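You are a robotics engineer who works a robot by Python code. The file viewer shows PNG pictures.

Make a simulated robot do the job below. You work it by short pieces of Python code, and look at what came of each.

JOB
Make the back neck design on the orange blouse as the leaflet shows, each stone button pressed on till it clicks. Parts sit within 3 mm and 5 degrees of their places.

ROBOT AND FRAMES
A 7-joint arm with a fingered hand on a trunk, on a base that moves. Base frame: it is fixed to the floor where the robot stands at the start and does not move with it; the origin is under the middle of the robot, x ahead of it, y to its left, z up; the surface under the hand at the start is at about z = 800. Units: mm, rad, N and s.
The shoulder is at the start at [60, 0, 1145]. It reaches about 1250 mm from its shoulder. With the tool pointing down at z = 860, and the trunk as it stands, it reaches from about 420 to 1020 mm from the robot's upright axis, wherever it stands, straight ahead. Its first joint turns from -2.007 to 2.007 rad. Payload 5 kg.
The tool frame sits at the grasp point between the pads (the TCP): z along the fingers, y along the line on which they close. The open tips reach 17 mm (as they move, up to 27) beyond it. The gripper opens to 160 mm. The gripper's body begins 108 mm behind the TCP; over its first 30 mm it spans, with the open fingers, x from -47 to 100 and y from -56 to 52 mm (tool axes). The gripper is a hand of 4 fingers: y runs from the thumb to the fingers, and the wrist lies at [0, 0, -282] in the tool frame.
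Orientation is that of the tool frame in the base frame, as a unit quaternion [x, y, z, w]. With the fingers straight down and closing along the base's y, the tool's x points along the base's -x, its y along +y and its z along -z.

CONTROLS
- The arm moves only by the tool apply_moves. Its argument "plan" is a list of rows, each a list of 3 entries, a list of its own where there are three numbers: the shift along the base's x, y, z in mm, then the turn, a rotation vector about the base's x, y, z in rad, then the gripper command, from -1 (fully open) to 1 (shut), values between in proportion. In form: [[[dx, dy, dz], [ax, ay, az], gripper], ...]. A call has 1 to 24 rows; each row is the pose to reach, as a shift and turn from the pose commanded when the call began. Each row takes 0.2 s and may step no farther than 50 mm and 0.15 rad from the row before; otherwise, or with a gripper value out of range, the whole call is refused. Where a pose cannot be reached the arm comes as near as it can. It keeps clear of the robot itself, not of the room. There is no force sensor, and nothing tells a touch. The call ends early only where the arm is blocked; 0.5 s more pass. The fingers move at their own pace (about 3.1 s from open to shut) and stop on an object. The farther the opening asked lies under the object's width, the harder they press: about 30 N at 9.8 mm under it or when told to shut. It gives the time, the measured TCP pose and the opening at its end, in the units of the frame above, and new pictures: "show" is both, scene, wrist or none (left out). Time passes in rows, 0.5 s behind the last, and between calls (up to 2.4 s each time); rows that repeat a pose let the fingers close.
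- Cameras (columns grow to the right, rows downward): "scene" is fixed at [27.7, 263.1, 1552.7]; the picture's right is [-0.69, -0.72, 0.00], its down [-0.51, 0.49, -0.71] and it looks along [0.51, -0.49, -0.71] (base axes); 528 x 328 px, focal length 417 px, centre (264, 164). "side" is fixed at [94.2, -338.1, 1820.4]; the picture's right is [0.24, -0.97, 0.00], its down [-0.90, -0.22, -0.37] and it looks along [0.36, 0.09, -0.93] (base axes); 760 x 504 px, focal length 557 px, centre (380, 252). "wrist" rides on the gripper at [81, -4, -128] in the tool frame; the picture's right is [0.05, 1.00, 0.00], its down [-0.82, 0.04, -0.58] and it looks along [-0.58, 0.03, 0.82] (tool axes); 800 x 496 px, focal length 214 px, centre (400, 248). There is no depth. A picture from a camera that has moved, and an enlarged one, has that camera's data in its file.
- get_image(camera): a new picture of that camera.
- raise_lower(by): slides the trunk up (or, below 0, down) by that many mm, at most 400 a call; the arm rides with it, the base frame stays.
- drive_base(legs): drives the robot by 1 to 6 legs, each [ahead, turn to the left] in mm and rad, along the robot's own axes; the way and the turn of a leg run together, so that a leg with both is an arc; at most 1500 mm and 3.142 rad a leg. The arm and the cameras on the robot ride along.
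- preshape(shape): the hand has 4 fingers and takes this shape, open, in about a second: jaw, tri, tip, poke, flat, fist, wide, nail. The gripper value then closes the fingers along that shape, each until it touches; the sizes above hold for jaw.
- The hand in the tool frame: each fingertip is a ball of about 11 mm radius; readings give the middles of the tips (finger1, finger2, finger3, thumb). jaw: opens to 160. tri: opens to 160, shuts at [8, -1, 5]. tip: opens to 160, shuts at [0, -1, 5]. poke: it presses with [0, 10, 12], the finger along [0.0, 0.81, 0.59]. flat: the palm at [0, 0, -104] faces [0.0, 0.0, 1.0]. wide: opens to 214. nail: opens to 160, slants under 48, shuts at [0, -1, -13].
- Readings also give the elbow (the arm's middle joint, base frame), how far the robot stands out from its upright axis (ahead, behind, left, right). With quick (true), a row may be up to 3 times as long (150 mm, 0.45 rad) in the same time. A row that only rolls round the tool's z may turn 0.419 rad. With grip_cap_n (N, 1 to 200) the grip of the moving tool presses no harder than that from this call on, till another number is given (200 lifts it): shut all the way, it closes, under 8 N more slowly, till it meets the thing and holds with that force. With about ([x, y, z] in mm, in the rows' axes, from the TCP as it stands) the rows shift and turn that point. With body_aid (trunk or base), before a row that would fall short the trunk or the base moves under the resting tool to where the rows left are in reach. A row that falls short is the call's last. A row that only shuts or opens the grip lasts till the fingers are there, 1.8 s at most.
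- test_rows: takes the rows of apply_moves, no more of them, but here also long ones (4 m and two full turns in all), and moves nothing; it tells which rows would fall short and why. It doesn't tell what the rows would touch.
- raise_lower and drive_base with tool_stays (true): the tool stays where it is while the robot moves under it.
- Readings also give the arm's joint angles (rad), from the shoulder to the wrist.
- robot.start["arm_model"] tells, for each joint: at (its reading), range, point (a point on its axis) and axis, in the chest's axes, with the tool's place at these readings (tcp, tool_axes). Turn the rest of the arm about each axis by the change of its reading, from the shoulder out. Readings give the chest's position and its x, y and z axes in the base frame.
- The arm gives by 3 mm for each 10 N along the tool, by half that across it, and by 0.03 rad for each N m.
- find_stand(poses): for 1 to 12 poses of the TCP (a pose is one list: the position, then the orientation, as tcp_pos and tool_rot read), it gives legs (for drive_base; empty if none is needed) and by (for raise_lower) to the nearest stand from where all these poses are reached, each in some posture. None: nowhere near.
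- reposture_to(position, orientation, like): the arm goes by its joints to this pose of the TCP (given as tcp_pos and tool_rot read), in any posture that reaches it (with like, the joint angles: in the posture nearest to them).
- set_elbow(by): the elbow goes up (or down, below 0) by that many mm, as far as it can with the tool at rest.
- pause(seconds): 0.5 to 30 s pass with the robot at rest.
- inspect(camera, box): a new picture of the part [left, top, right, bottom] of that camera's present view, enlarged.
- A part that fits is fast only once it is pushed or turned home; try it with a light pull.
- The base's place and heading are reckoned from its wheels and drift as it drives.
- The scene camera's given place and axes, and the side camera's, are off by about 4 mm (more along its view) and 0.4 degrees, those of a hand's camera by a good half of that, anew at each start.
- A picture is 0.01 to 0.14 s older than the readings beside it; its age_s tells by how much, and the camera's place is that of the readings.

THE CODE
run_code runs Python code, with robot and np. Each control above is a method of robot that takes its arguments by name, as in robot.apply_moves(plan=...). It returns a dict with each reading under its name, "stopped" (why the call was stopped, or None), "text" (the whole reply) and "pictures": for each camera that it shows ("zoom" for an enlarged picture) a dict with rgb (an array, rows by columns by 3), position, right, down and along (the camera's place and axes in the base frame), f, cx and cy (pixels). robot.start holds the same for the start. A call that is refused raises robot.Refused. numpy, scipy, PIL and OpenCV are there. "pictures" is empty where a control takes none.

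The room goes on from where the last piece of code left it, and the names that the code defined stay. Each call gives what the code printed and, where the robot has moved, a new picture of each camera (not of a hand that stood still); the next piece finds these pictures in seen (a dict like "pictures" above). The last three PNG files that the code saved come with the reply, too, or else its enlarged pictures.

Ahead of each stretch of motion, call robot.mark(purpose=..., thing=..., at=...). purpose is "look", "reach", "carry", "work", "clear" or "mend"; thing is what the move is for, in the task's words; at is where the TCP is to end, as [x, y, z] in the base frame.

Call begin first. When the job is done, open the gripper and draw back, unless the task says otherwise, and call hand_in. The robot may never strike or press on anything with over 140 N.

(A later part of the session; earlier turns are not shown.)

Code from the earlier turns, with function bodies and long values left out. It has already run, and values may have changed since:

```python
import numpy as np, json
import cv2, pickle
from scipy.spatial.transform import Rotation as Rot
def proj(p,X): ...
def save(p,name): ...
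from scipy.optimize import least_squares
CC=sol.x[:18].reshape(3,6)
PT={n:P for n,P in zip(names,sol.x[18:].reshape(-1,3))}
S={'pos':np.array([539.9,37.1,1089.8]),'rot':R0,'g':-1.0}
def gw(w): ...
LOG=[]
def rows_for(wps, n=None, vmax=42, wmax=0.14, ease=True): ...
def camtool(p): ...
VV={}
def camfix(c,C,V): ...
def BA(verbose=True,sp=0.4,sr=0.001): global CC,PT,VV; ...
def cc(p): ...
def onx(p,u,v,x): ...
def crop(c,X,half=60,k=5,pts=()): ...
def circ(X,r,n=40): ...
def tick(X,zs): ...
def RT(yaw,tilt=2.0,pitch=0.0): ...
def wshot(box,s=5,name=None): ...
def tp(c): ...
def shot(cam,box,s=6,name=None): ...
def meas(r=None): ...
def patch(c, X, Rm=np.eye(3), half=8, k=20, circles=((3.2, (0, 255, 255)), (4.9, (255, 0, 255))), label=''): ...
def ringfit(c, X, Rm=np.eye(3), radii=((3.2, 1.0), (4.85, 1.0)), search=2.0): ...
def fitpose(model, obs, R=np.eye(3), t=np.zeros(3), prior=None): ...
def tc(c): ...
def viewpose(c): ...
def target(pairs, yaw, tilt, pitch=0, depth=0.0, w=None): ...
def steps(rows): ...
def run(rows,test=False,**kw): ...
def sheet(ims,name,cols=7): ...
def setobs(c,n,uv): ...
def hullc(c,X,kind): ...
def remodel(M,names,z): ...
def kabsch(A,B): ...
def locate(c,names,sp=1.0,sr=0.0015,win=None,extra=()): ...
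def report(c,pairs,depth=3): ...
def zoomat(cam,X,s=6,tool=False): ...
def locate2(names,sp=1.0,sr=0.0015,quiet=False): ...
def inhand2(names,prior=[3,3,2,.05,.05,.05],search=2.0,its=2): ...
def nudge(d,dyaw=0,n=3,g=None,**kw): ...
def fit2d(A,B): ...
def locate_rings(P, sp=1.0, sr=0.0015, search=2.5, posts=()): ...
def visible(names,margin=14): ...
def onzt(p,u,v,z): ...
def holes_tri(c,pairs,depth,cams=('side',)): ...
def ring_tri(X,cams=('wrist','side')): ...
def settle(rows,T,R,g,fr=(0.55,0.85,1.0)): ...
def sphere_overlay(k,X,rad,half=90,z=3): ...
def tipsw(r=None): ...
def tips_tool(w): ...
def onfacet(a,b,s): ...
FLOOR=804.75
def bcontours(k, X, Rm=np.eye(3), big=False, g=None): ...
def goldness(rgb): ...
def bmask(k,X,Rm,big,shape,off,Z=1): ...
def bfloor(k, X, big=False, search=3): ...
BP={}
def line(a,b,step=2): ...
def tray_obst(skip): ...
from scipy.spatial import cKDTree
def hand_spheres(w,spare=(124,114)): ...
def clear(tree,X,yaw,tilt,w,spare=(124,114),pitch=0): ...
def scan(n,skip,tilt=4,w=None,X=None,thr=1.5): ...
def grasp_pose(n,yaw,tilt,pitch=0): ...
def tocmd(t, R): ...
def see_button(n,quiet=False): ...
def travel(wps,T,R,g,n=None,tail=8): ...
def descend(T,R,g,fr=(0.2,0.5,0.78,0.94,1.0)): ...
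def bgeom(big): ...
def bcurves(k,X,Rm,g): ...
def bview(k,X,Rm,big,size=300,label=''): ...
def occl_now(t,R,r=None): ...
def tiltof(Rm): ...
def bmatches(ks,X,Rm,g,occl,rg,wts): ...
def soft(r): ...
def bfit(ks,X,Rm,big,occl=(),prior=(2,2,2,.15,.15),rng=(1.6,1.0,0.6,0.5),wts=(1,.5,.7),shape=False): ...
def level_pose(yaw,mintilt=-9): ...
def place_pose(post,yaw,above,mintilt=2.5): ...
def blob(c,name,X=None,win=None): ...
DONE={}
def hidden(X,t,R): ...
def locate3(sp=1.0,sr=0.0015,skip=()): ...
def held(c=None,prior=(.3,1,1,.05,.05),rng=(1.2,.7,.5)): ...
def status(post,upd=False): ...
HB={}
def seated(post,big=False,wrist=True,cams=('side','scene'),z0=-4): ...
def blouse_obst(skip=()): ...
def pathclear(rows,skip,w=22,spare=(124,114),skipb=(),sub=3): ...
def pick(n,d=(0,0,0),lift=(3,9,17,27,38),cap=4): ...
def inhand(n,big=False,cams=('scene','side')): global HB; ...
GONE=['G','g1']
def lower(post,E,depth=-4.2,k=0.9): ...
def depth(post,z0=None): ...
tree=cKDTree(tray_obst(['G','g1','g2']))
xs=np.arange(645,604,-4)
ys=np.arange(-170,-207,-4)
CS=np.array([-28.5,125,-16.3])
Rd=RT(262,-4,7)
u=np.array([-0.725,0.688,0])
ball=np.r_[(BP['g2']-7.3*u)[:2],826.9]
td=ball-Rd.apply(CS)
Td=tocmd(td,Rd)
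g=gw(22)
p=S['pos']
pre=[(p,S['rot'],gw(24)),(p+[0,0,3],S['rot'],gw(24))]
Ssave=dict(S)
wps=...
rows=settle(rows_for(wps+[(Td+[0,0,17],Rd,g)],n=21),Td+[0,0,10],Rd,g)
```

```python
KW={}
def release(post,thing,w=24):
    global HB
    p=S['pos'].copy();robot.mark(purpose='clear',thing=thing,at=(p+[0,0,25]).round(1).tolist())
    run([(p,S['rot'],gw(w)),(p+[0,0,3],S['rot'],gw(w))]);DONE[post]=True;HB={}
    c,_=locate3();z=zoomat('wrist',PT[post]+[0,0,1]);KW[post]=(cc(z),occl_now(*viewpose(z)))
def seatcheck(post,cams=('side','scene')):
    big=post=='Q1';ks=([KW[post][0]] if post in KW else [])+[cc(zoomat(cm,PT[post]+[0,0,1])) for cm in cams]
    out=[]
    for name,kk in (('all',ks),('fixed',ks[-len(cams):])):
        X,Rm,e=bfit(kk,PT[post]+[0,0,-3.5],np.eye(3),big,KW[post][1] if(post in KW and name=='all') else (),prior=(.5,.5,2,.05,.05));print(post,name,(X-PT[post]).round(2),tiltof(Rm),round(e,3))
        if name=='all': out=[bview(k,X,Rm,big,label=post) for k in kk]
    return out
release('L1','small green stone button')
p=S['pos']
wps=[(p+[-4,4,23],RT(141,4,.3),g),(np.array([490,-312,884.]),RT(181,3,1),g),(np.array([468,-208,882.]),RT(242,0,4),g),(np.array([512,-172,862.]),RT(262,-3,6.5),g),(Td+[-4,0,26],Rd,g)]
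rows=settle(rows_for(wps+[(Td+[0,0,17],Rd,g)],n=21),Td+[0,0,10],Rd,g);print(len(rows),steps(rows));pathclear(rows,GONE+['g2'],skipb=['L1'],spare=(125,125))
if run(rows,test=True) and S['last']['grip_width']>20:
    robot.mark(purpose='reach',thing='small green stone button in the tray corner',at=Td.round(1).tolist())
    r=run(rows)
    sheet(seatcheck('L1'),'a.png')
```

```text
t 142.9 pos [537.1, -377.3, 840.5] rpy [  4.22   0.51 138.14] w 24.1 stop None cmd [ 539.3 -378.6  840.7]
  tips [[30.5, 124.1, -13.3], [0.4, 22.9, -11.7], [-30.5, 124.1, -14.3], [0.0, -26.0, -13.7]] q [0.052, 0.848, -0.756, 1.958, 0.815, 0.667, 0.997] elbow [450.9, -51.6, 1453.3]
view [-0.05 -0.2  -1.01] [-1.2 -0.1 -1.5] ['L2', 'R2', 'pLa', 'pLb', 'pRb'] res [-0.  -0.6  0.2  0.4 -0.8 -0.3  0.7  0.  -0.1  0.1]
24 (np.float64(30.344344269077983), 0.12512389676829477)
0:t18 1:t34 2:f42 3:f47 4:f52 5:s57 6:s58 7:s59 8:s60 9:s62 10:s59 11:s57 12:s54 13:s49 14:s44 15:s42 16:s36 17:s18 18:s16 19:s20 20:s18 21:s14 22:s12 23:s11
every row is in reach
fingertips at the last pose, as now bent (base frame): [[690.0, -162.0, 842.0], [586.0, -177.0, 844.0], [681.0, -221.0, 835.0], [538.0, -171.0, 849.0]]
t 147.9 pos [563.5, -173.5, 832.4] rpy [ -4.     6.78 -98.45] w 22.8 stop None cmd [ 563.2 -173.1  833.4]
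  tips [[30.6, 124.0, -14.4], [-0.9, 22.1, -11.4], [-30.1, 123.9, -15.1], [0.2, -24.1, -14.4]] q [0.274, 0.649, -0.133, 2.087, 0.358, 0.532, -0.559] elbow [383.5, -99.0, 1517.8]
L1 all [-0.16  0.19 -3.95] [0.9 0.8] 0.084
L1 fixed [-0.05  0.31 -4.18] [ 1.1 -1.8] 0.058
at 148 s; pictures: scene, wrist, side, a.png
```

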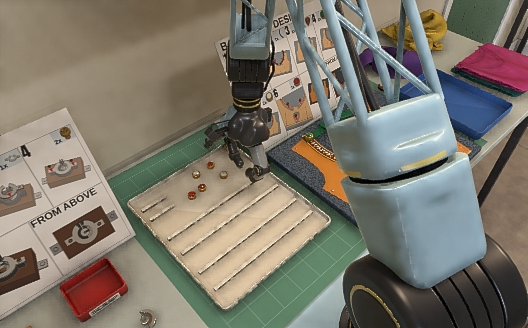

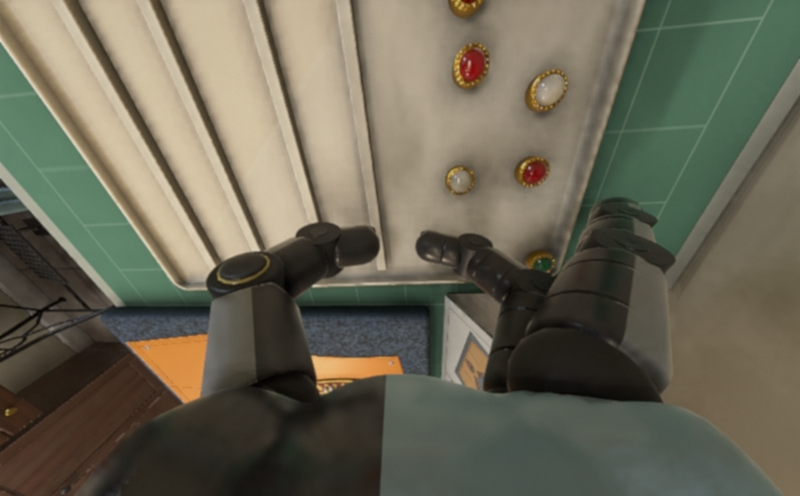

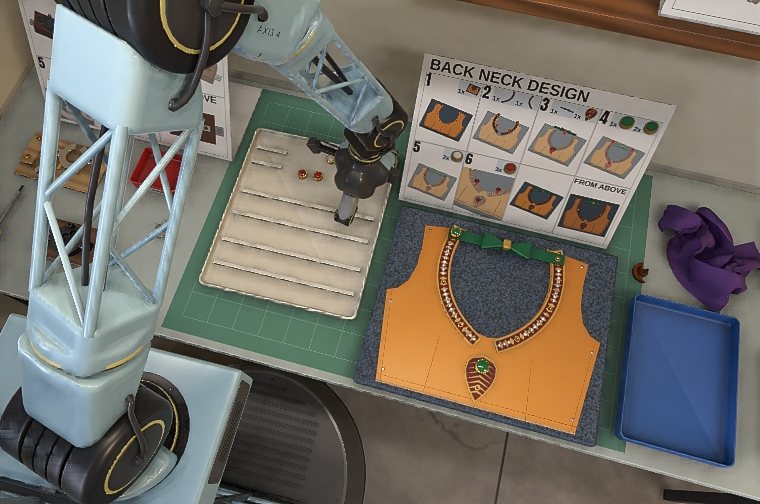

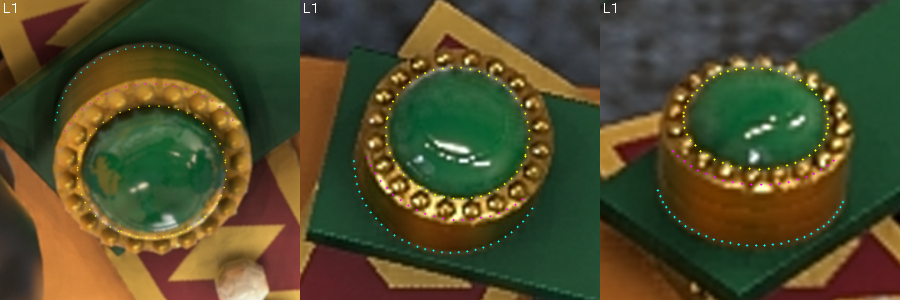

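```python
def locate_tray(names,sp=1.0,sr=0.002):
    cs={n:zoomat('wrist',BP[n]+[0,0,4]) for n in names};c0=cs[names[0]];uvs=[]
    for n in names:
        k=cc(cs[n]);X,im=bfloor(k,BP[n]);uvs.append((cs[n],BP[n]+[0,0,6],proj(k,X+[0,0,6])))
    def res(v): return np.r_[np.concatenate([(proj(camfix(c,CC,{c['view']:v}),X)-uv)/2.5 for c,X,uv in uvs]),v/np.array([sp]*3+[sr]*3)]
    s=least_squares(res,np.zeros(6),x_scale=[1,1,1,.005,.005,.005],loss='soft_l1');VV[c0['view']]=s.x
    print('view',s.x[:3].round(2),(s.x[3:]*1e3).round(1),'res',s.fun[:-6].round(1));return c0
c0=locate_tray(['w1','w2','r2','r3']);t_,R_=viewpose(c0);print('tool',t_.round(2),'cmd-tool',(S['pos']-t_).round(2))
tip=np.array(S['last']['fingertips'][2]);Bc=t_+R_@(tip+[1.5,0,-1.3]);print('ball',Bc.round(2),'wanted',(ball+[0,0,10]).round(2))
def ballview(k,C,r_=11.3,size=400,rad=30):
    dv=C-k['position'];dv/=np.linalg.norm(dv);a=np.cross(dv,[0,0,1.]);a/=np.linalg.norm(a);b=np.cross(dv,a);an=np.arange(40)*np.pi/20
    P=C+r_*(np.cos(an)[:,None]*a+np.sin(an)[:,None]*b);rp=int(k['f']*rad/((C-k['position'])@k['along']))
    return cv2.resize(crop(k,C,rp,max(1,int(np.ceil(size/2/rp))),[(P,(0,255,255))]),(size,size),interpolation=cv2.INTER_AREA)
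sheet([ballview(cc(zoomat(cm,Bc)),Bc) for cm in('scene','side','wrist')],'a.png')
```

```text
view [-0.53  1.94  0.21] [ 0.4  0.  -0.4] res [ 0.2 -0.8  0.4 -0.3  0.2 -0.1 -4.4  8.8]
tool [ 561.87 -174.71  833.24] cmd-tool [1.35 1.65 0.19]
ball [ 680.8  -222.4   837.59] wanted [ 682.59 -222.42  836.9 ]
at 148 s; pictures: a.png
```

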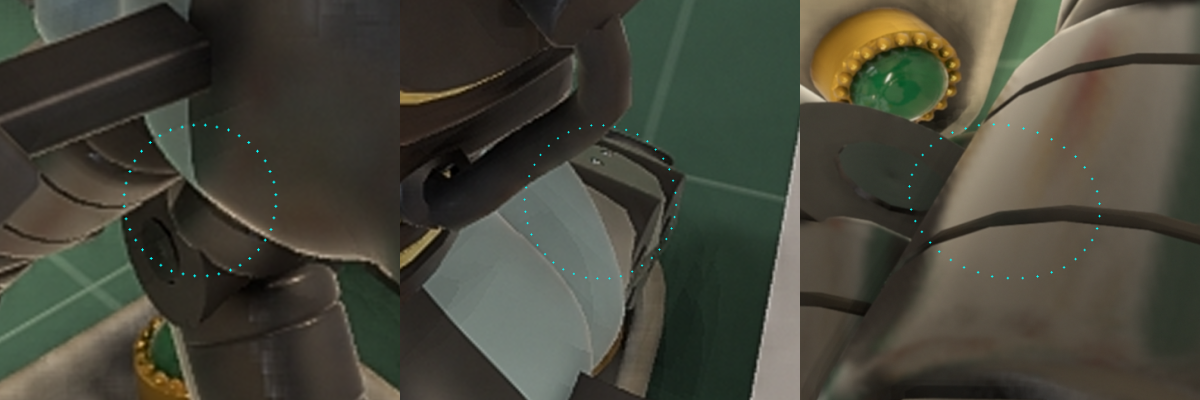

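```python
p=S['pos'].copy();pc=p+[1.0,0,-12.2]
robot.mark(purpose='work',thing='slide the small green stone button out of the tray corner',at=(pc+47*u).round(1).tolist())
rows=[(p+(pc-p)*a,Rd,g) for a in(0.3,0.62,0.87,1.0)]+[(pc+u*s,Rd,g) for s in(1.5,5,10,15)]
r=run(rows)
Xe=BP['g2']+15*u
sheet([cv2.resize(zoomat(cm,Xe+[0,0,5])['rgb'],(600,380)) for cm in('scene','side','wrist')],'a.png',cols=2)
```

```text
t 149.8 pos [551.7, -163.6, 820.9] rpy [ -3.6    6.73 -98.59] w 22.1 stop None cmd [ 553.4 -162.7  821.2]
  tips [[30.6, 124.0, -14.4], [-0.9, 22.1, -11.4], [-30.3, 125.5, -15.6], [0.2, -24.1, -14.4]] q [0.278, 0.656, -0.113, 2.122, 0.372, 0.483, -0.565] elbow [383.1, -98.3, 1515.9]
at 150 s; pictures: scene, wrist, side, a.png
```

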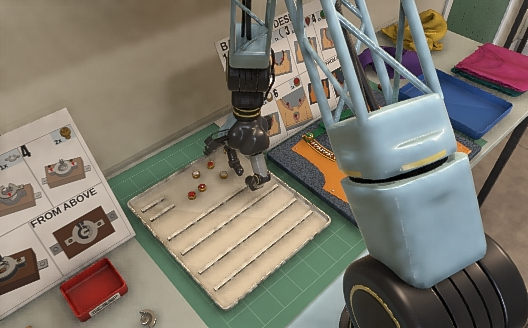

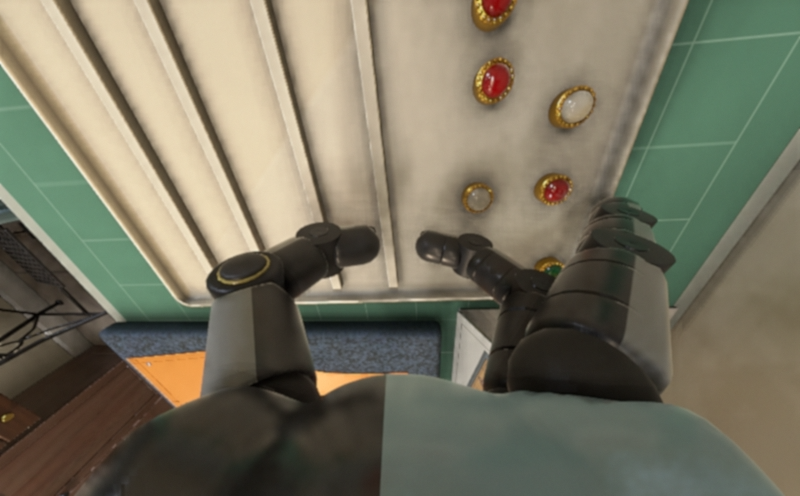

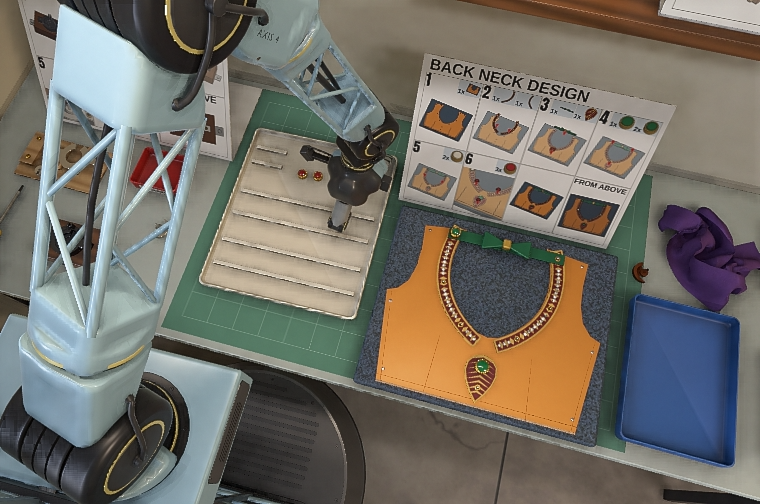

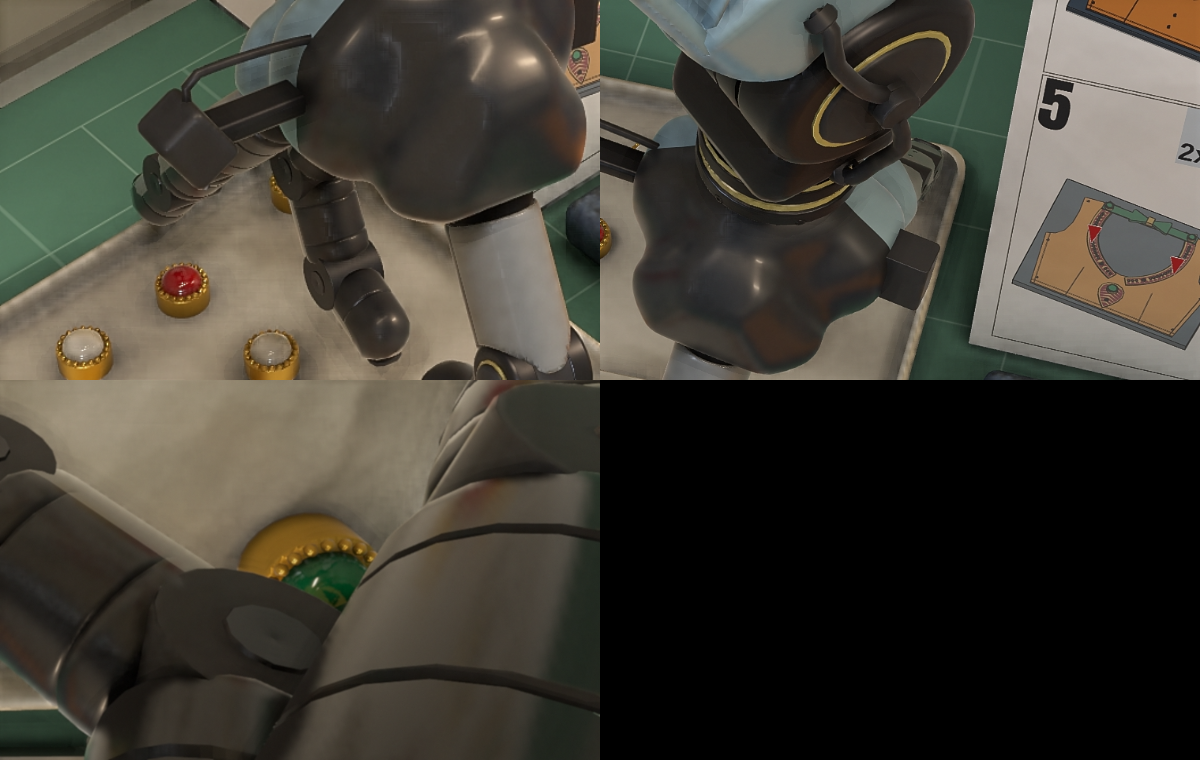

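```python
for n in('w1','w2','r3','r2','r1'):
    X,im=bfloor(cc(zoomat('scene',BP[n]+[0,0,4])),BP[n]);print(n,(X-BP[n]).round(2))
c0=locate_tray(['w1','w2','r2','r3']);t_,R_=viewpose(c0);print('tool',t_.round(2),'cmd-tool',(S['pos']-t_).round(2))
Bc=t_+R_@(np.array(S['last']['fingertips'][2])+[1.5,0,-1.3]);print('ball',Bc.round(2))
kw=cc(zoomat('wrist',Xe));ks_=cc(zoomat('scene',Xe))
sheet([bview(k,X_,np.eye(3),False,400) for X_ in(Xe,BP['g2']) for k in(kw,ks_)],'a.png',cols=2)
```

```text
w1 [ 0.07 -0.14  0.  ]
w2 [ 0.13 -0.25  0.  ]
r3 [1.01 2.42 0.  ]
r2 [ 0.15 -0.06  0.  ]
r1 [0.02 0.02 0.  ]
view [-0.24  1.74  0.32] [ 0.4  0.  -0.6] res [ 0.1 -0.7  0.4 -0.2  0.3 -0.2 -5.   8.8]
tool [ 551.74 -164.54  821.4 ] cmd-tool [ 1.62  1.79 -0.17]
ball [ 672.24 -212.68  826.6 ]
at 150 s; pictures: a.png
```

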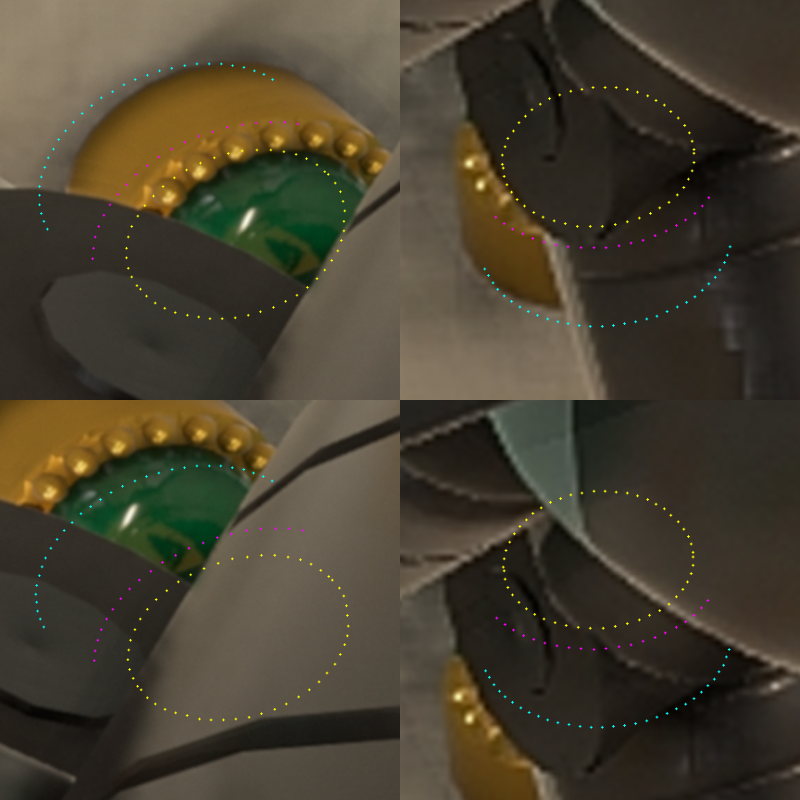

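```python
BP['r3']=BP['r3']+[1.0,2.45,0]
u2=np.array([-0.78,0.625,0]);p=S['pos'].copy()
rows=[(p+u2*s-[0,0,0.4],Rd,g) for s in(3,10,18,26,31,33)]
pe=rows[-1][0];rows+=[(pe+[0,0,4],Rd,g),(pe+[3,0,13],Rd,g)]
r=run(rows)
Xe=np.array([668.3,-207,804.75])+33*u2
kw=cc(zoomat('wrist',Xe));ks_=cc(zoomat('scene',Xe))
sheet([bview(k,Xe,np.eye(3),False,400) for k in(kw,ks_)],'a.png',cols=2)
```

```text
t 152.0 pos [530.0, -140.1, 833.2] rpy [ -3.93   6.86 -98.52] w 22.1 stop None cmd [ 530.6 -142.1  833.8]
  tips [[30.6, 124.0, -14.4], [-0.9, 22.1, -11.4], [-30.1, 122.4, -12.6], [0.2, -24.1, -14.4]] q [0.243, 0.607, -0.124, 2.194, 0.393, 0.468, -0.564] elbow [370.0, -82.4, 1532.5]
at 152 s; pictures: scene, wrist, side, a.png
```

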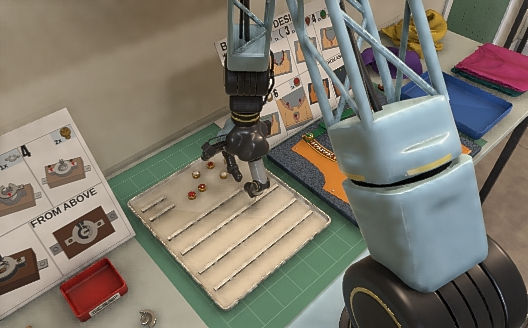

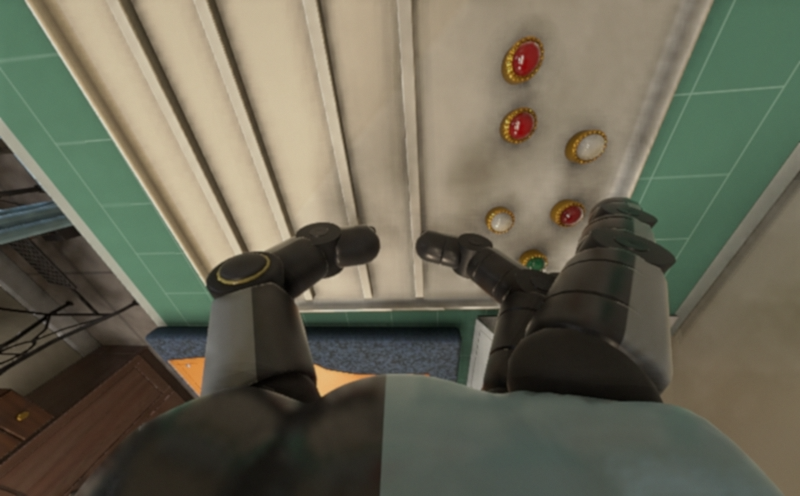

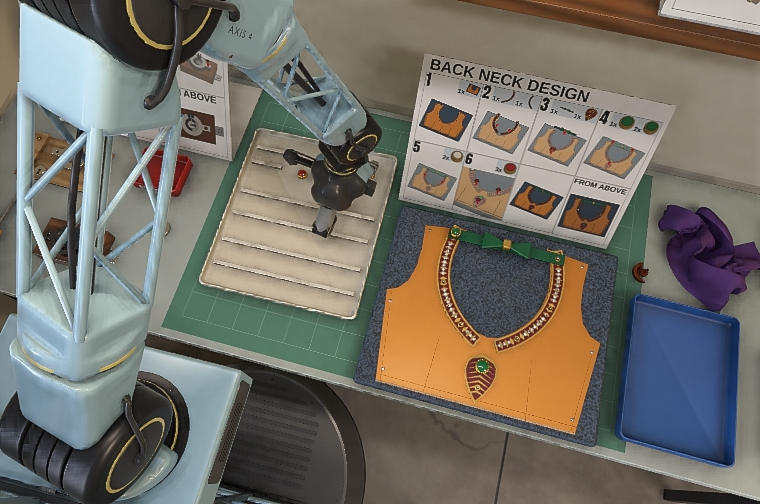

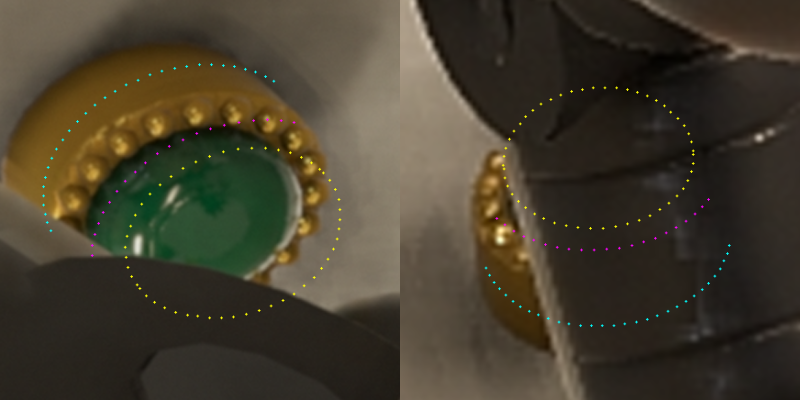

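```python
c0=locate_tray(['w1','w2','r2','r1']);z=zoomat('wrist',Xe);kw=cc(z)
X,Rm,e=bfit([kw],Xe+[-3,2,0],np.eye(3),False,prior=(3,3,.05,.01,.01),rng=(2,1.2,.6));print(X.round(2),e);save(bview(kw,X,Rm,False,400),'a.png')
BP['g2']=np.r_[X[:2],FLOOR]
tree=cKDTree(tray_obst(GONE+['g2']))
for y in(255,262,270,278): print(y,clear(tree,np.r_[BP['g2'][:2],812.6],y,4,22))
t,R=grasp_pose('g2',268,4);T=tocmd(t,R)+[0.3,-0.5,-0.6];p=S['pos']
wps=[(p*.55+T*.45+[0,0,22],RT(265,0,3.5),g),(T+[-8,2,31],R,g)]
rows=settle(rows_for(wps+[(T+[0,0,22],R,g)],n=7),T+[0,0,15],R,g);print(len(rows),steps(rows));pathclear(rows,GONE,spare=(125,125));print([r_[0].round(0) for r_ in rows])
```

```text
view [0.19 0.81 0.58] [ 0.1 -0.2  0.3] res [ 0.1 -0.4 -0.1  0.3  0.   0.1  0.  -0.1]
[ 639.89 -183.82  804.75] 0.09577351026166893
255 {'thumb': 8.6, 'finger': 7.2, 'spare': 19.3, 'palm': 17.4, 'cam': 101.8}
262 {'thumb': 13.0, 'finger': 6.7, 'spare': 24.5, 'palm': 18.7, 'cam': 102.6}
270 {'thumb': 17.7, 'finger': 6.6, 'spare': 31.0, 'palm': 21.3, 'cam': 104.1}
278 {'thumb': 21.9, 'finger': 6.8, 'spare': 37.9, 'palm': 24.9, 'cam': 103.6}
10 (np.float64(20.717483153867246), 0.03844505492573749)
0:s16 1:s24 2:s27 3:f33 4:f28 5:f26 6:t18 7:t15 8:t13 9:t12
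[array([ 543., -147.,  838.]), array([ 561., -154.,  842.]), array([ 580., -160.,  843.]), array([ 598., -168.,  843.]), array([ 617., -176.,  841.]), array([ 634., -182.,  837.]), array([ 643., -184.,  828.]), array([ 643., -184.,  824.]), array([ 643., -184.,  822.]), array([ 643., -184.,  821.])]
at 152 s; pictures: a.png
```

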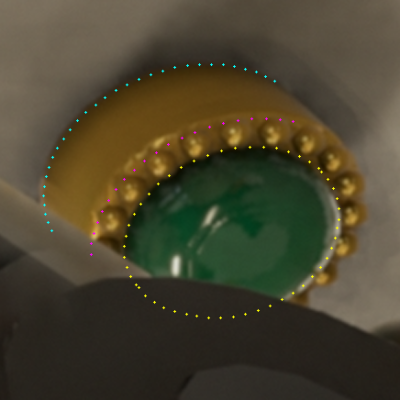

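```python
robot.mark(purpose='reach',thing='small green stone button',at=T.round(1).tolist())
r=run(rows)
z,X,Xt,im=see_button('g2');save(im,'a.png')
def corr_from_hover(Xt,h=15,want=(1.7,-1.5,-6.4)):
    R=S['rot'];return R.apply(Xt-np.array(want))+[0,0,h]
print(corr_from_hover(Xt))
```

```text
t 154.3 pos [641.6, -183.2, 822.7] rpy [ 3.810e+00 -1.000e-02 -9.219e+01] w 22.1 stop None cmd [ 642.8 -184.   820.9]
  tips [[30.6, 124.0, -14.4], [-0.9, 22.1, -11.4], [-30.3, 125.0, -13.9], [0.2, -24.1, -14.4]] q [0.182, 0.705, -0.159, 1.998, 0.311, 0.394, -0.546] elbow [408.7, -70.4, 1499.4]
button cup edge centre in tool [ 0.17 -2.81  8.41] tool [ 641.48 -184.41  821.13] cmd [ 642.77 -183.98  820.86] seen-known [-0.64 -0.36  0.  ]
[-0.32547014 -1.52293135  0.1326177 ]
at 154 s; pictures: scene, wrist, side, a.png
```

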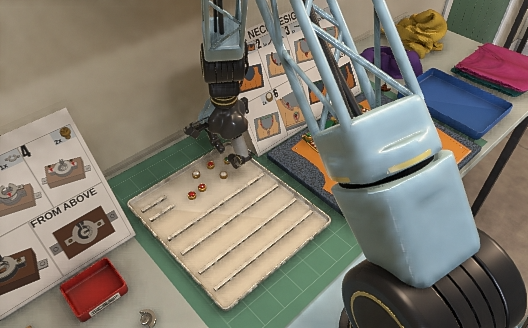

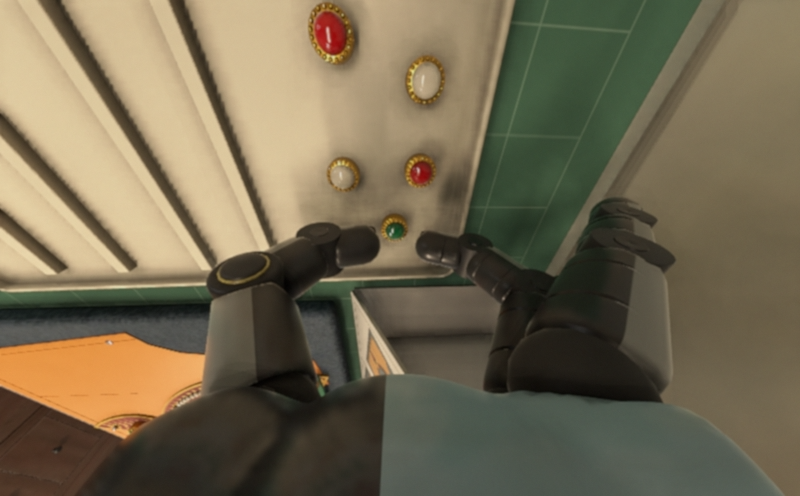

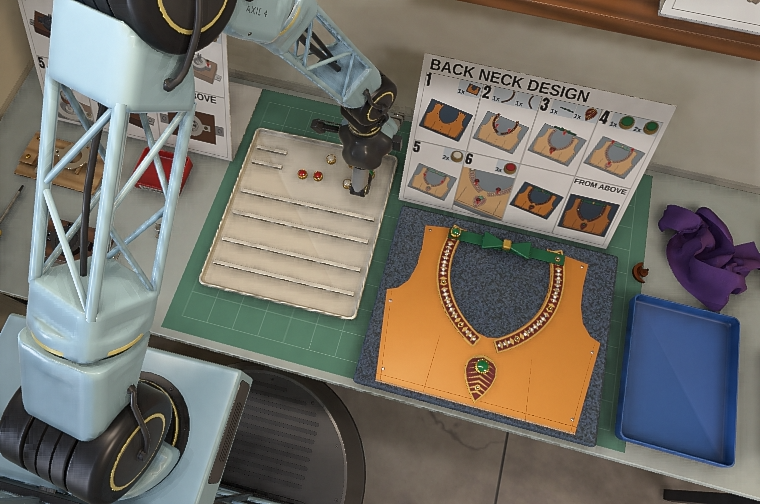

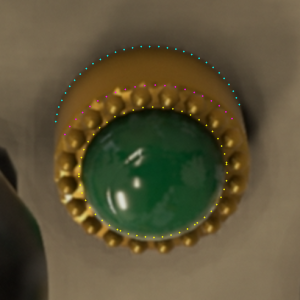

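```python
def down_and_pick(n,T2,R,w=22,want=(1.7,-1.5,-6.4)):
    descend(T2,R,gw(w));z,X,Xt,im=see_button(n);d=R.apply(Xt-np.array(want));print('left over',d.round(2))
    if np.linalg.norm(d)>2.5: return None
    d=d*0.8 if np.linalg.norm(d)>0.9 else np.zeros(3)
    r=pick(n,d)
    ims=inhand(n,cams=());c=wshot([330,190,460,272],6,'w2.png');sheet([im]+ims,'a.png');return r
r=down_and_pick('g2',T+[-0.3,-1.1,-0.1],R)
```

```text
t 155.7 pos [641.5, -183.7, 807.3] rpy [ 3.810e+00 -1.000e-02 -9.219e+01] w 22.1 stop None cmd [ 642.5 -185.1  805.8]
  tips [[30.6, 124.0, -14.4], [-0.9, 22.1, -11.4], [-30.3, 125.0, -13.9], [0.2, -24.1, -14.4]] q [0.195, 0.731, -0.145, 1.995, 0.316, 0.37, -0.555] elbow [417.2, -75.5, 1487.8]
button cup edge centre in tool [ 2.31 -1.12 -6.99] tool [ 642.17 -186.92  805.65] cmd [ 642.47 -185.08  805.76] seen-known [ 0.78 -0.71  0.  ]
left over [0.36 0.6  0.62]
t 158.1 pos [640.8, -183.8, 843.9] rpy [ 4.050e+00 -8.000e-02 -9.219e+01] w 13.4 stop None cmd [ 642.8 -184.6  844.2]
  tips [[29.8, 104.9, -1.5], [0.9, 16.5, -12.4], [-30.1, 106.0, -1.1], [-0.8, -20.1, -13.4]] q [0.176, 0.665, -0.171, 2.004, 0.295, 0.429, -0.534] elbow [394.9, -66.3, 1510.0]
in hand [ 3.02 -1.87  0.36] world tilt [0.5 0.6] err 0.045
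at 158 s; pictures: scene, wrist, side, w2.png, a.png
```

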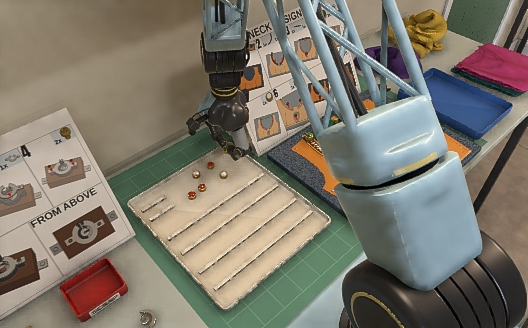

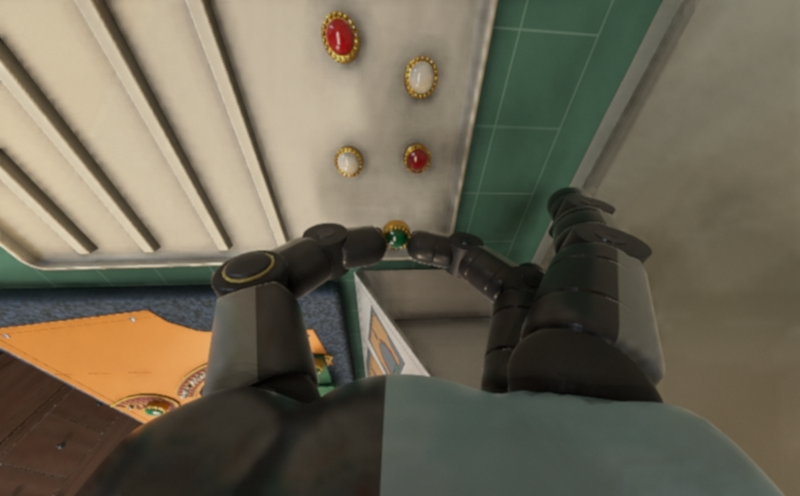

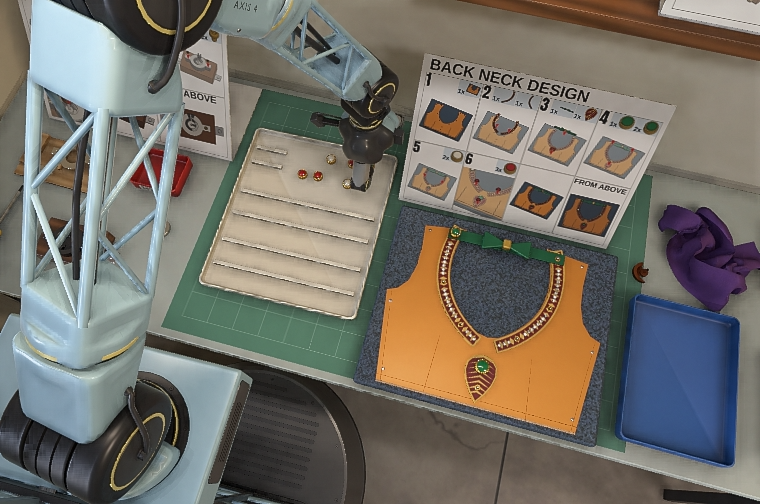

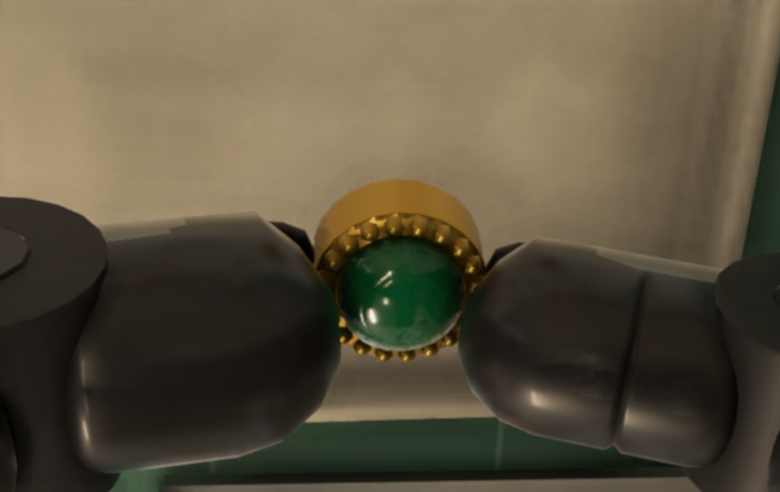

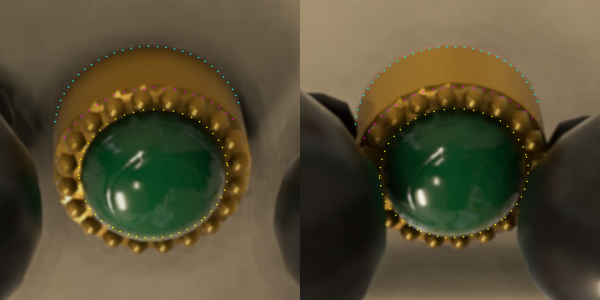

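```python
def pathmin(rows,skip,w=22,spare=(124,114),skipb=(),sub=3):
    import io,contextlib
    f=io.StringIO()
    with contextlib.redirect_stdout(f): pathclear(rows,skip,w,spare,skipb,sub)
    s=f.getvalue().strip();print(s);return [float(x.split(':')[1][1:]) for x in s.split()]
GONE=['G','g1','g2']
HB['R']=RT(0,4.2,0.0).as_matrix().T
t,Rn=place_pose('R1',135,4.0);T=tocmd(t,Rn);g=S['g']
wps=[(np.array([535,-185,868.]),RT(268,4),g),(np.array([478,-240,882.]),RT(232,4),g),(np.array([482,-420,886.]),RT(172,4),g),(T+[-8,14,25],Rot.from_euler('z',3,degrees=True)*Rn,g)]
rows=settle(rows_for(wps+[(T+[0,0,7],Rn,g)],n=21),T,Rn,g);st=steps(rows);print(len(rows),st);ok=run(rows[:24],test=True);cl=pathmin(rows,GONE,w=12,spare=(108,100))
if ok and st[1]<0.149 and st[0]<49.5 and min(cl[:-4])>14 and min(cl)>7:
    robot.mark(purpose='carry',thing='small green stone button',at=(T-[0,0,8]).round(1).tolist())
    r=run(rows)
    E,ims=status('R1');sheet(ims,'a.png');c=wshot([330,190,460,272],6,'w2.png')
```

```text
tilt,pitch 4.2 -0.0 tool [ 531.5 -577.   839.2]
24 (np.float64(39.36889343533871), 0.14131920831816192)
every row is in reach
fingertips at the last pose, as now bent (base frame): [[481.0, -672.0, 848.0], [523.0, -587.0, 853.0], [438.0, -630.0, 848.0], [549.0, -562.0, 852.0]]
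0:s26 1:s25 2:s24 3:s18 4:s16 5:s33 6:s37 7:s43 8:s42 9:s41 10:s38 11:s38 12:s42 13:s39 14:s42 15:s46 16:s46 17:t38 18:t35 19:t30 20:t18 21:t14 22:t12 23:t11
t 163.1 pos [533.7, -577.8, 838.2] rpy [ 4.3600e+00 -6.0000e-02  1.3529e+02] w 12.1 stop None cmd [ 534.5 -577.4  839.5]
  tips [[29.8, 104.9, -1.5], [-0.2, 15.4, -11.8], [-30.1, 106.0, -1.1], [-0.8, -20.1, -13.4]] q [0.353, 1.037, -0.791, 1.555, 0.791, 0.885, 0.956] elbow [464.3, -185.4, 1373.7]
view [-1.17 -0.38  0.03] [-0.7  0.3 -1. ] ['L2', 'R3', 'Q2', 'pRs'] res [-0.2 -0.4 -0.6 -0.2  0.4  0.4  0.4  0.2]
in hand [ 3.48 -2.16  0.9 ] moved [ 0.46 -0.29  0.53] axis [-0.037  0.056 -0.998] err 0.062
>> bottom centre minus R1 tip [ 0.21 -0.97  3.07] tilt [-0.7  2.4] | cmd-tool [3.32 0.48 0.65]
at 163 s; pictures: scene, wrist, side, a.png, w2.png
```

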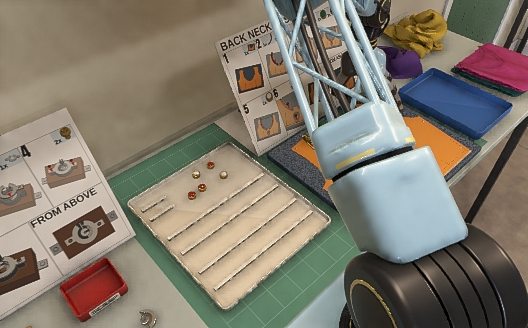

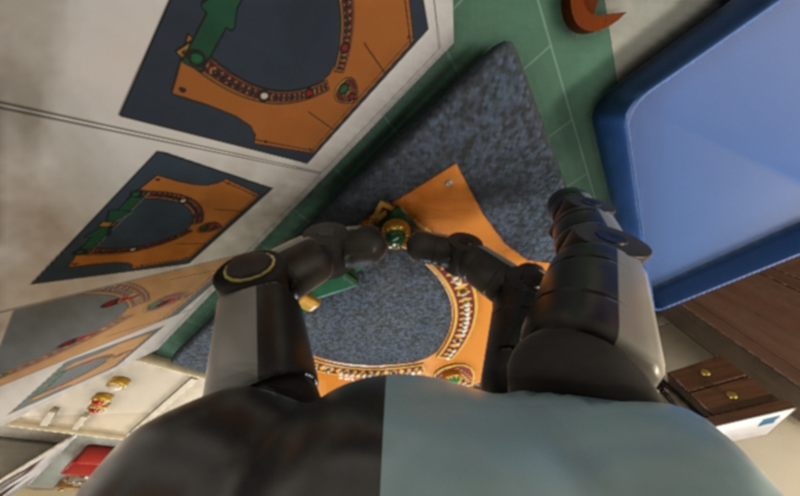

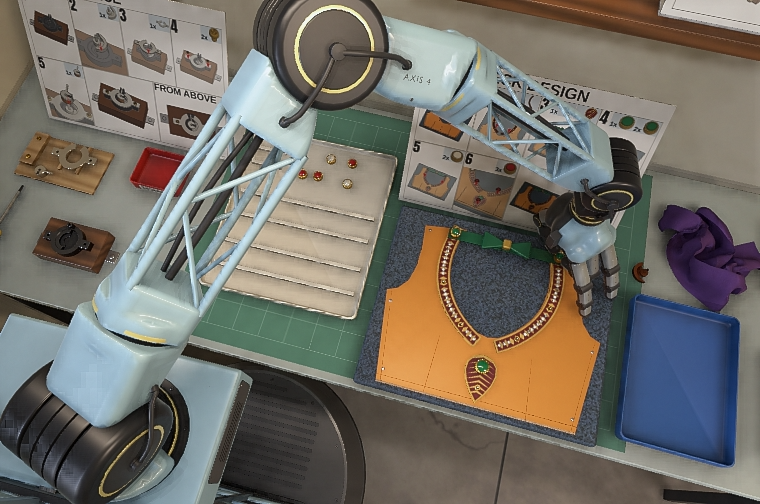

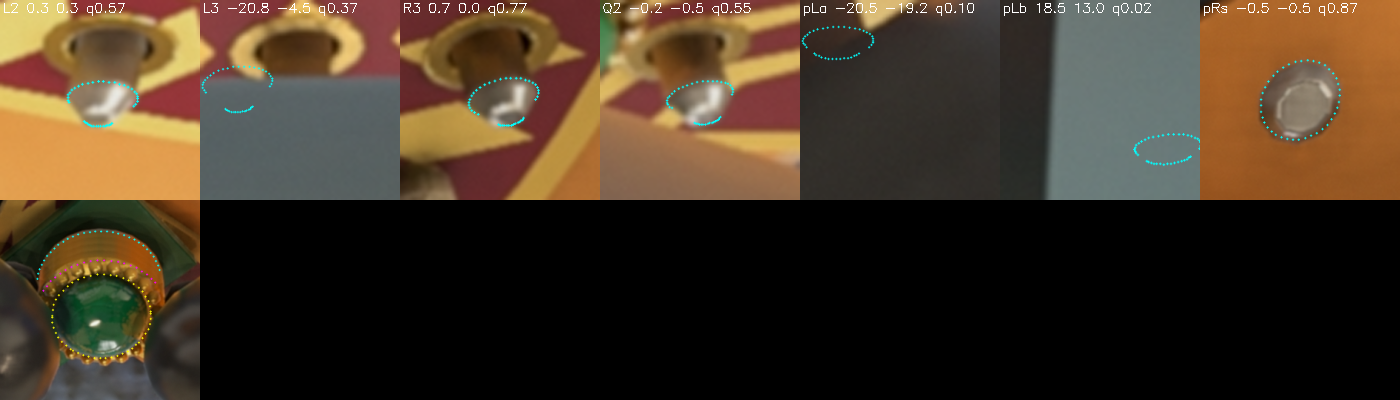

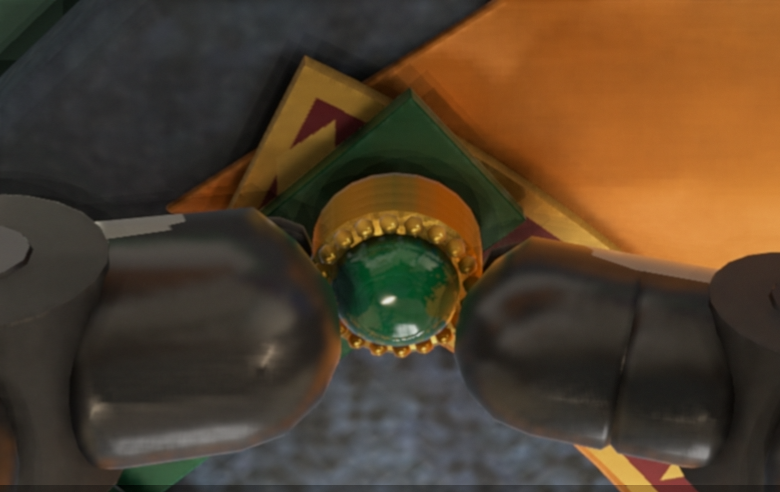

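```python
HB['X']=np.array([3.2,-2.1,1.0])
r=lower('R1',np.array([0.05,-0.85,3.0]),depth=-4.0)
E,ims=status('R1');E,im0=depth('R1');sheet(ims+[cv2.resize(im0,(200,200))],'a.png');c=wshot([330,190,460,272],6,'w2.png')
```

```text
t 164.7 pos [534.6, -576.2, 833.2] rpy [  4.27   0.16 134.83] w 12.4 stop None cmd [ 534.5 -576.6  832.5]
  tips [[29.8, 104.9, -1.5], [0.2, 15.2, -13.2], [-30.1, 106.0, -1.1], [-0.1, -18.7, -14.3]] q [0.354, 1.042, -0.785, 1.559, 0.798, 0.876, 0.96] elbow [467.7, -184.5, 1370.7]
view [-1.56  0.88 -1.47] [-1.1 -0.3 -0.5] ['L2', 'R2', 'R3', 'pRs'] res [-0.  -0.6  0.  -0.4 -0.   0.3  0.   0.4]
in hand [ 3.65 -1.94  1.24] moved [0.45 0.16 0.24] axis [-0.005  0.046 -0.999] err 0.072
>> bottom centre minus R1 tip [-0.   -0.09 -3.37] tilt [1.  1.4] | cmd-tool [ 3.43  0.06 -0.22]
view [-1.55  0.85 -1.47] [-1.3 -0.2 -0.3] ['L2', 'R2', 'R3', 'pRs'] res [ 0.  -0.7  0.2 -0.2 -0.1  0.3 -0.1  0.4]
>> R1 bottom minus tip [ 0.12 -0.14 -3.07] on-axis depth -3.37 tilt [1.5 0.5] err 0.087 | cmd-tool [ 3.42  0.08 -0.23]
at 165 s; pictures: scene, wrist, side, a.png, w2.png
```

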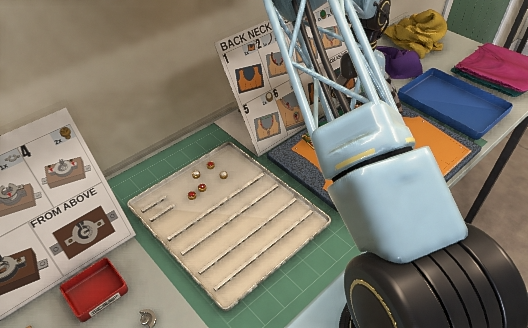

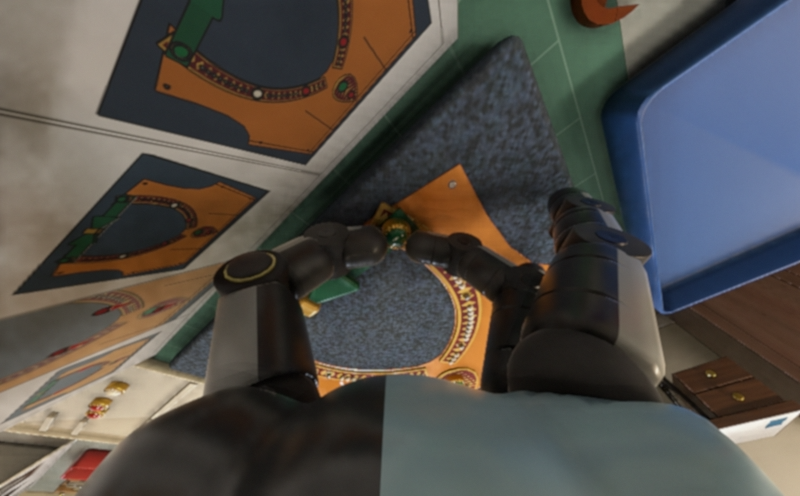

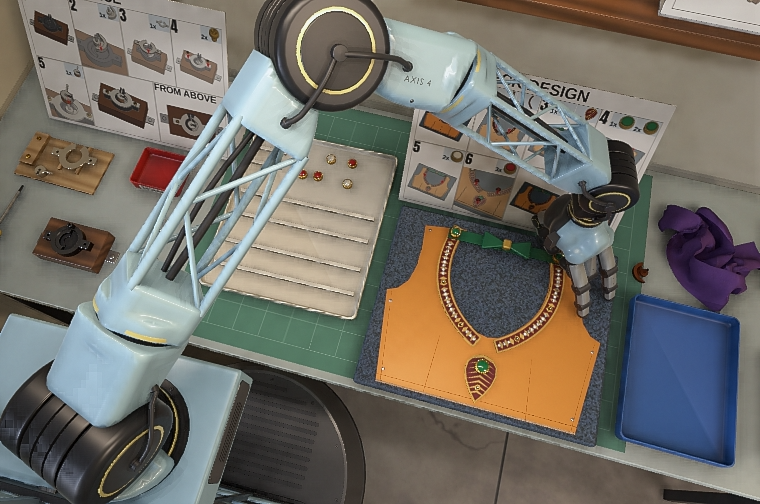

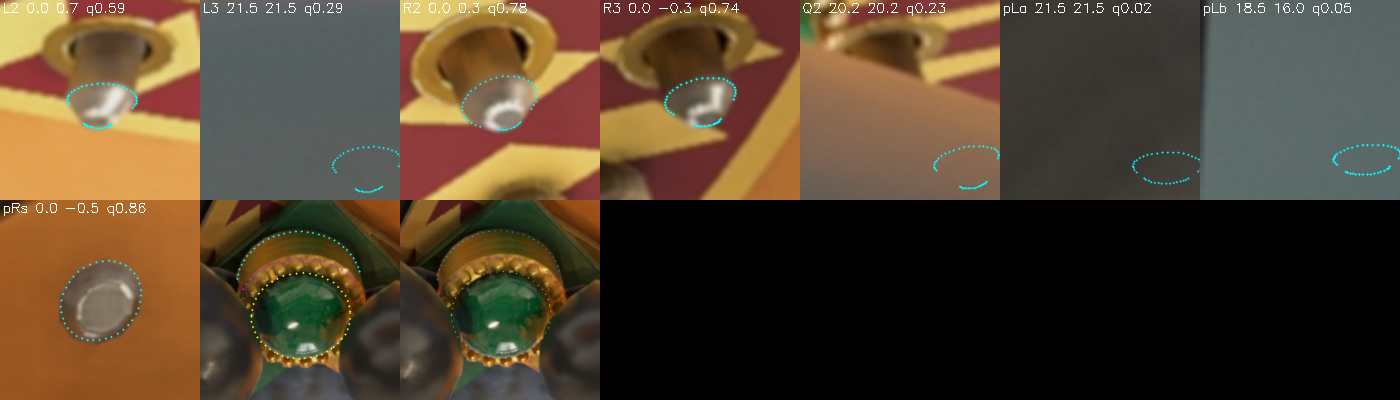

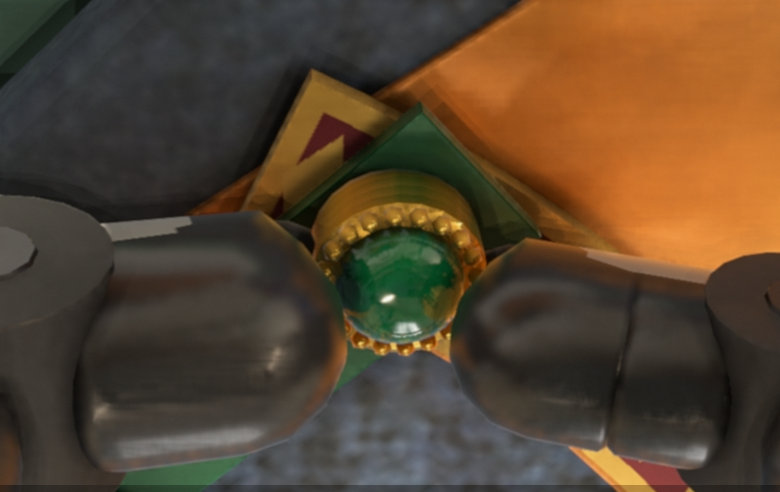

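```python
def press(post,thing,d=(0,0),amount=10.5,cap=7):
    p=S['pos'].copy();robot.mark(purpose='work',thing=thing,at=(p-[0,0,2]).round(1).tolist())
    run([(p+[d[0]*min(1,2*a),d[1]*min(1,2*a),-amount*a],S['rot'],1.0) for a in(.2,.48,.78,1)],grip_cap_n=cap)
    return depth(post)
def pull(post,amount=15):
    p=S['pos'].copy()
    run([(p+[0,0,amount*a],S['rot'],1.0) for a in(.3,.62,.82,.94,1)],grip_cap_n=4)
    return depth(post)
E,im1=press('R1','small green stone button',(0.4,-0.4))
if np.linalg.norm(E[:2])<0.8 and E[2]<-2.5:
    E,im2=pull('R1');sheet([im0,im1,im2],'a.png')
c=wshot([330,190,460,272],6,'w2.png')
```

```text
t 165.7 pos [535.0, -576.3, 831.1] rpy [  4.29   0.42 134.94] w 15.3 stop None cmd [ 534.9 -577.   822. ]
  tips [[30.5, 105.5, -0.5], [-0.1, 15.4, -13.9], [-30.1, 106.0, -1.1], [-0.1, -20.2, -15.2]] q [0.356, 1.045, -0.782, 1.559, 0.801, 0.867, 0.958] elbow [467.5, -182.7, 1368.8]
view [-2.92 -1.03 -0.11] [-1.2  0.2  0.3] ['L2', 'R3', 'pRs'] res [ 0.3 -0.6  0.   0.5  0.1  0.1]
>> R1 bottom minus tip [ 0.14 -0.06 -2.95] on-axis depth -3.17 tilt [ 0.9 -0.2] err 0.092 | cmd-tool [ 3.5  -0.36 -8.98]
t 167.0 pos [533.8, -576.6, 835.4] rpy [4.3200e+00 6.0000e-02 1.3482e+02] w 10.7 stop None cmd [ 534.9 -577.   837. ]
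  tips [[30.8, 102.9, 1.0], [0.3, 14.8, -12.3], [-30.2, 103.5, 0.0], [0.5, -19.9, -13.9]] q [0.349, 1.045, -0.796, 1.557, 0.803, 0.883, 0.956] elbow [468.7, -184.0, 1372.2]
view [-1.23 -1.12 -0.81] [-0.5  0.3 -0.8] ['L2', 'R3', 'Q2', 'pRs'] res [ 0.3 -0.3  0.3 -0.6 -1.4  1.3  0.2  0.1]
>> R1 bottom minus tip [ 0.58  0.02 -3.08] on-axis depth -3.8 tilt [-0.7 -0.1] err 0.109 | cmd-tool [3.54 0.33 2.31]
at 167 s; pictures: scene, wrist, side, a.png, w2.png
```

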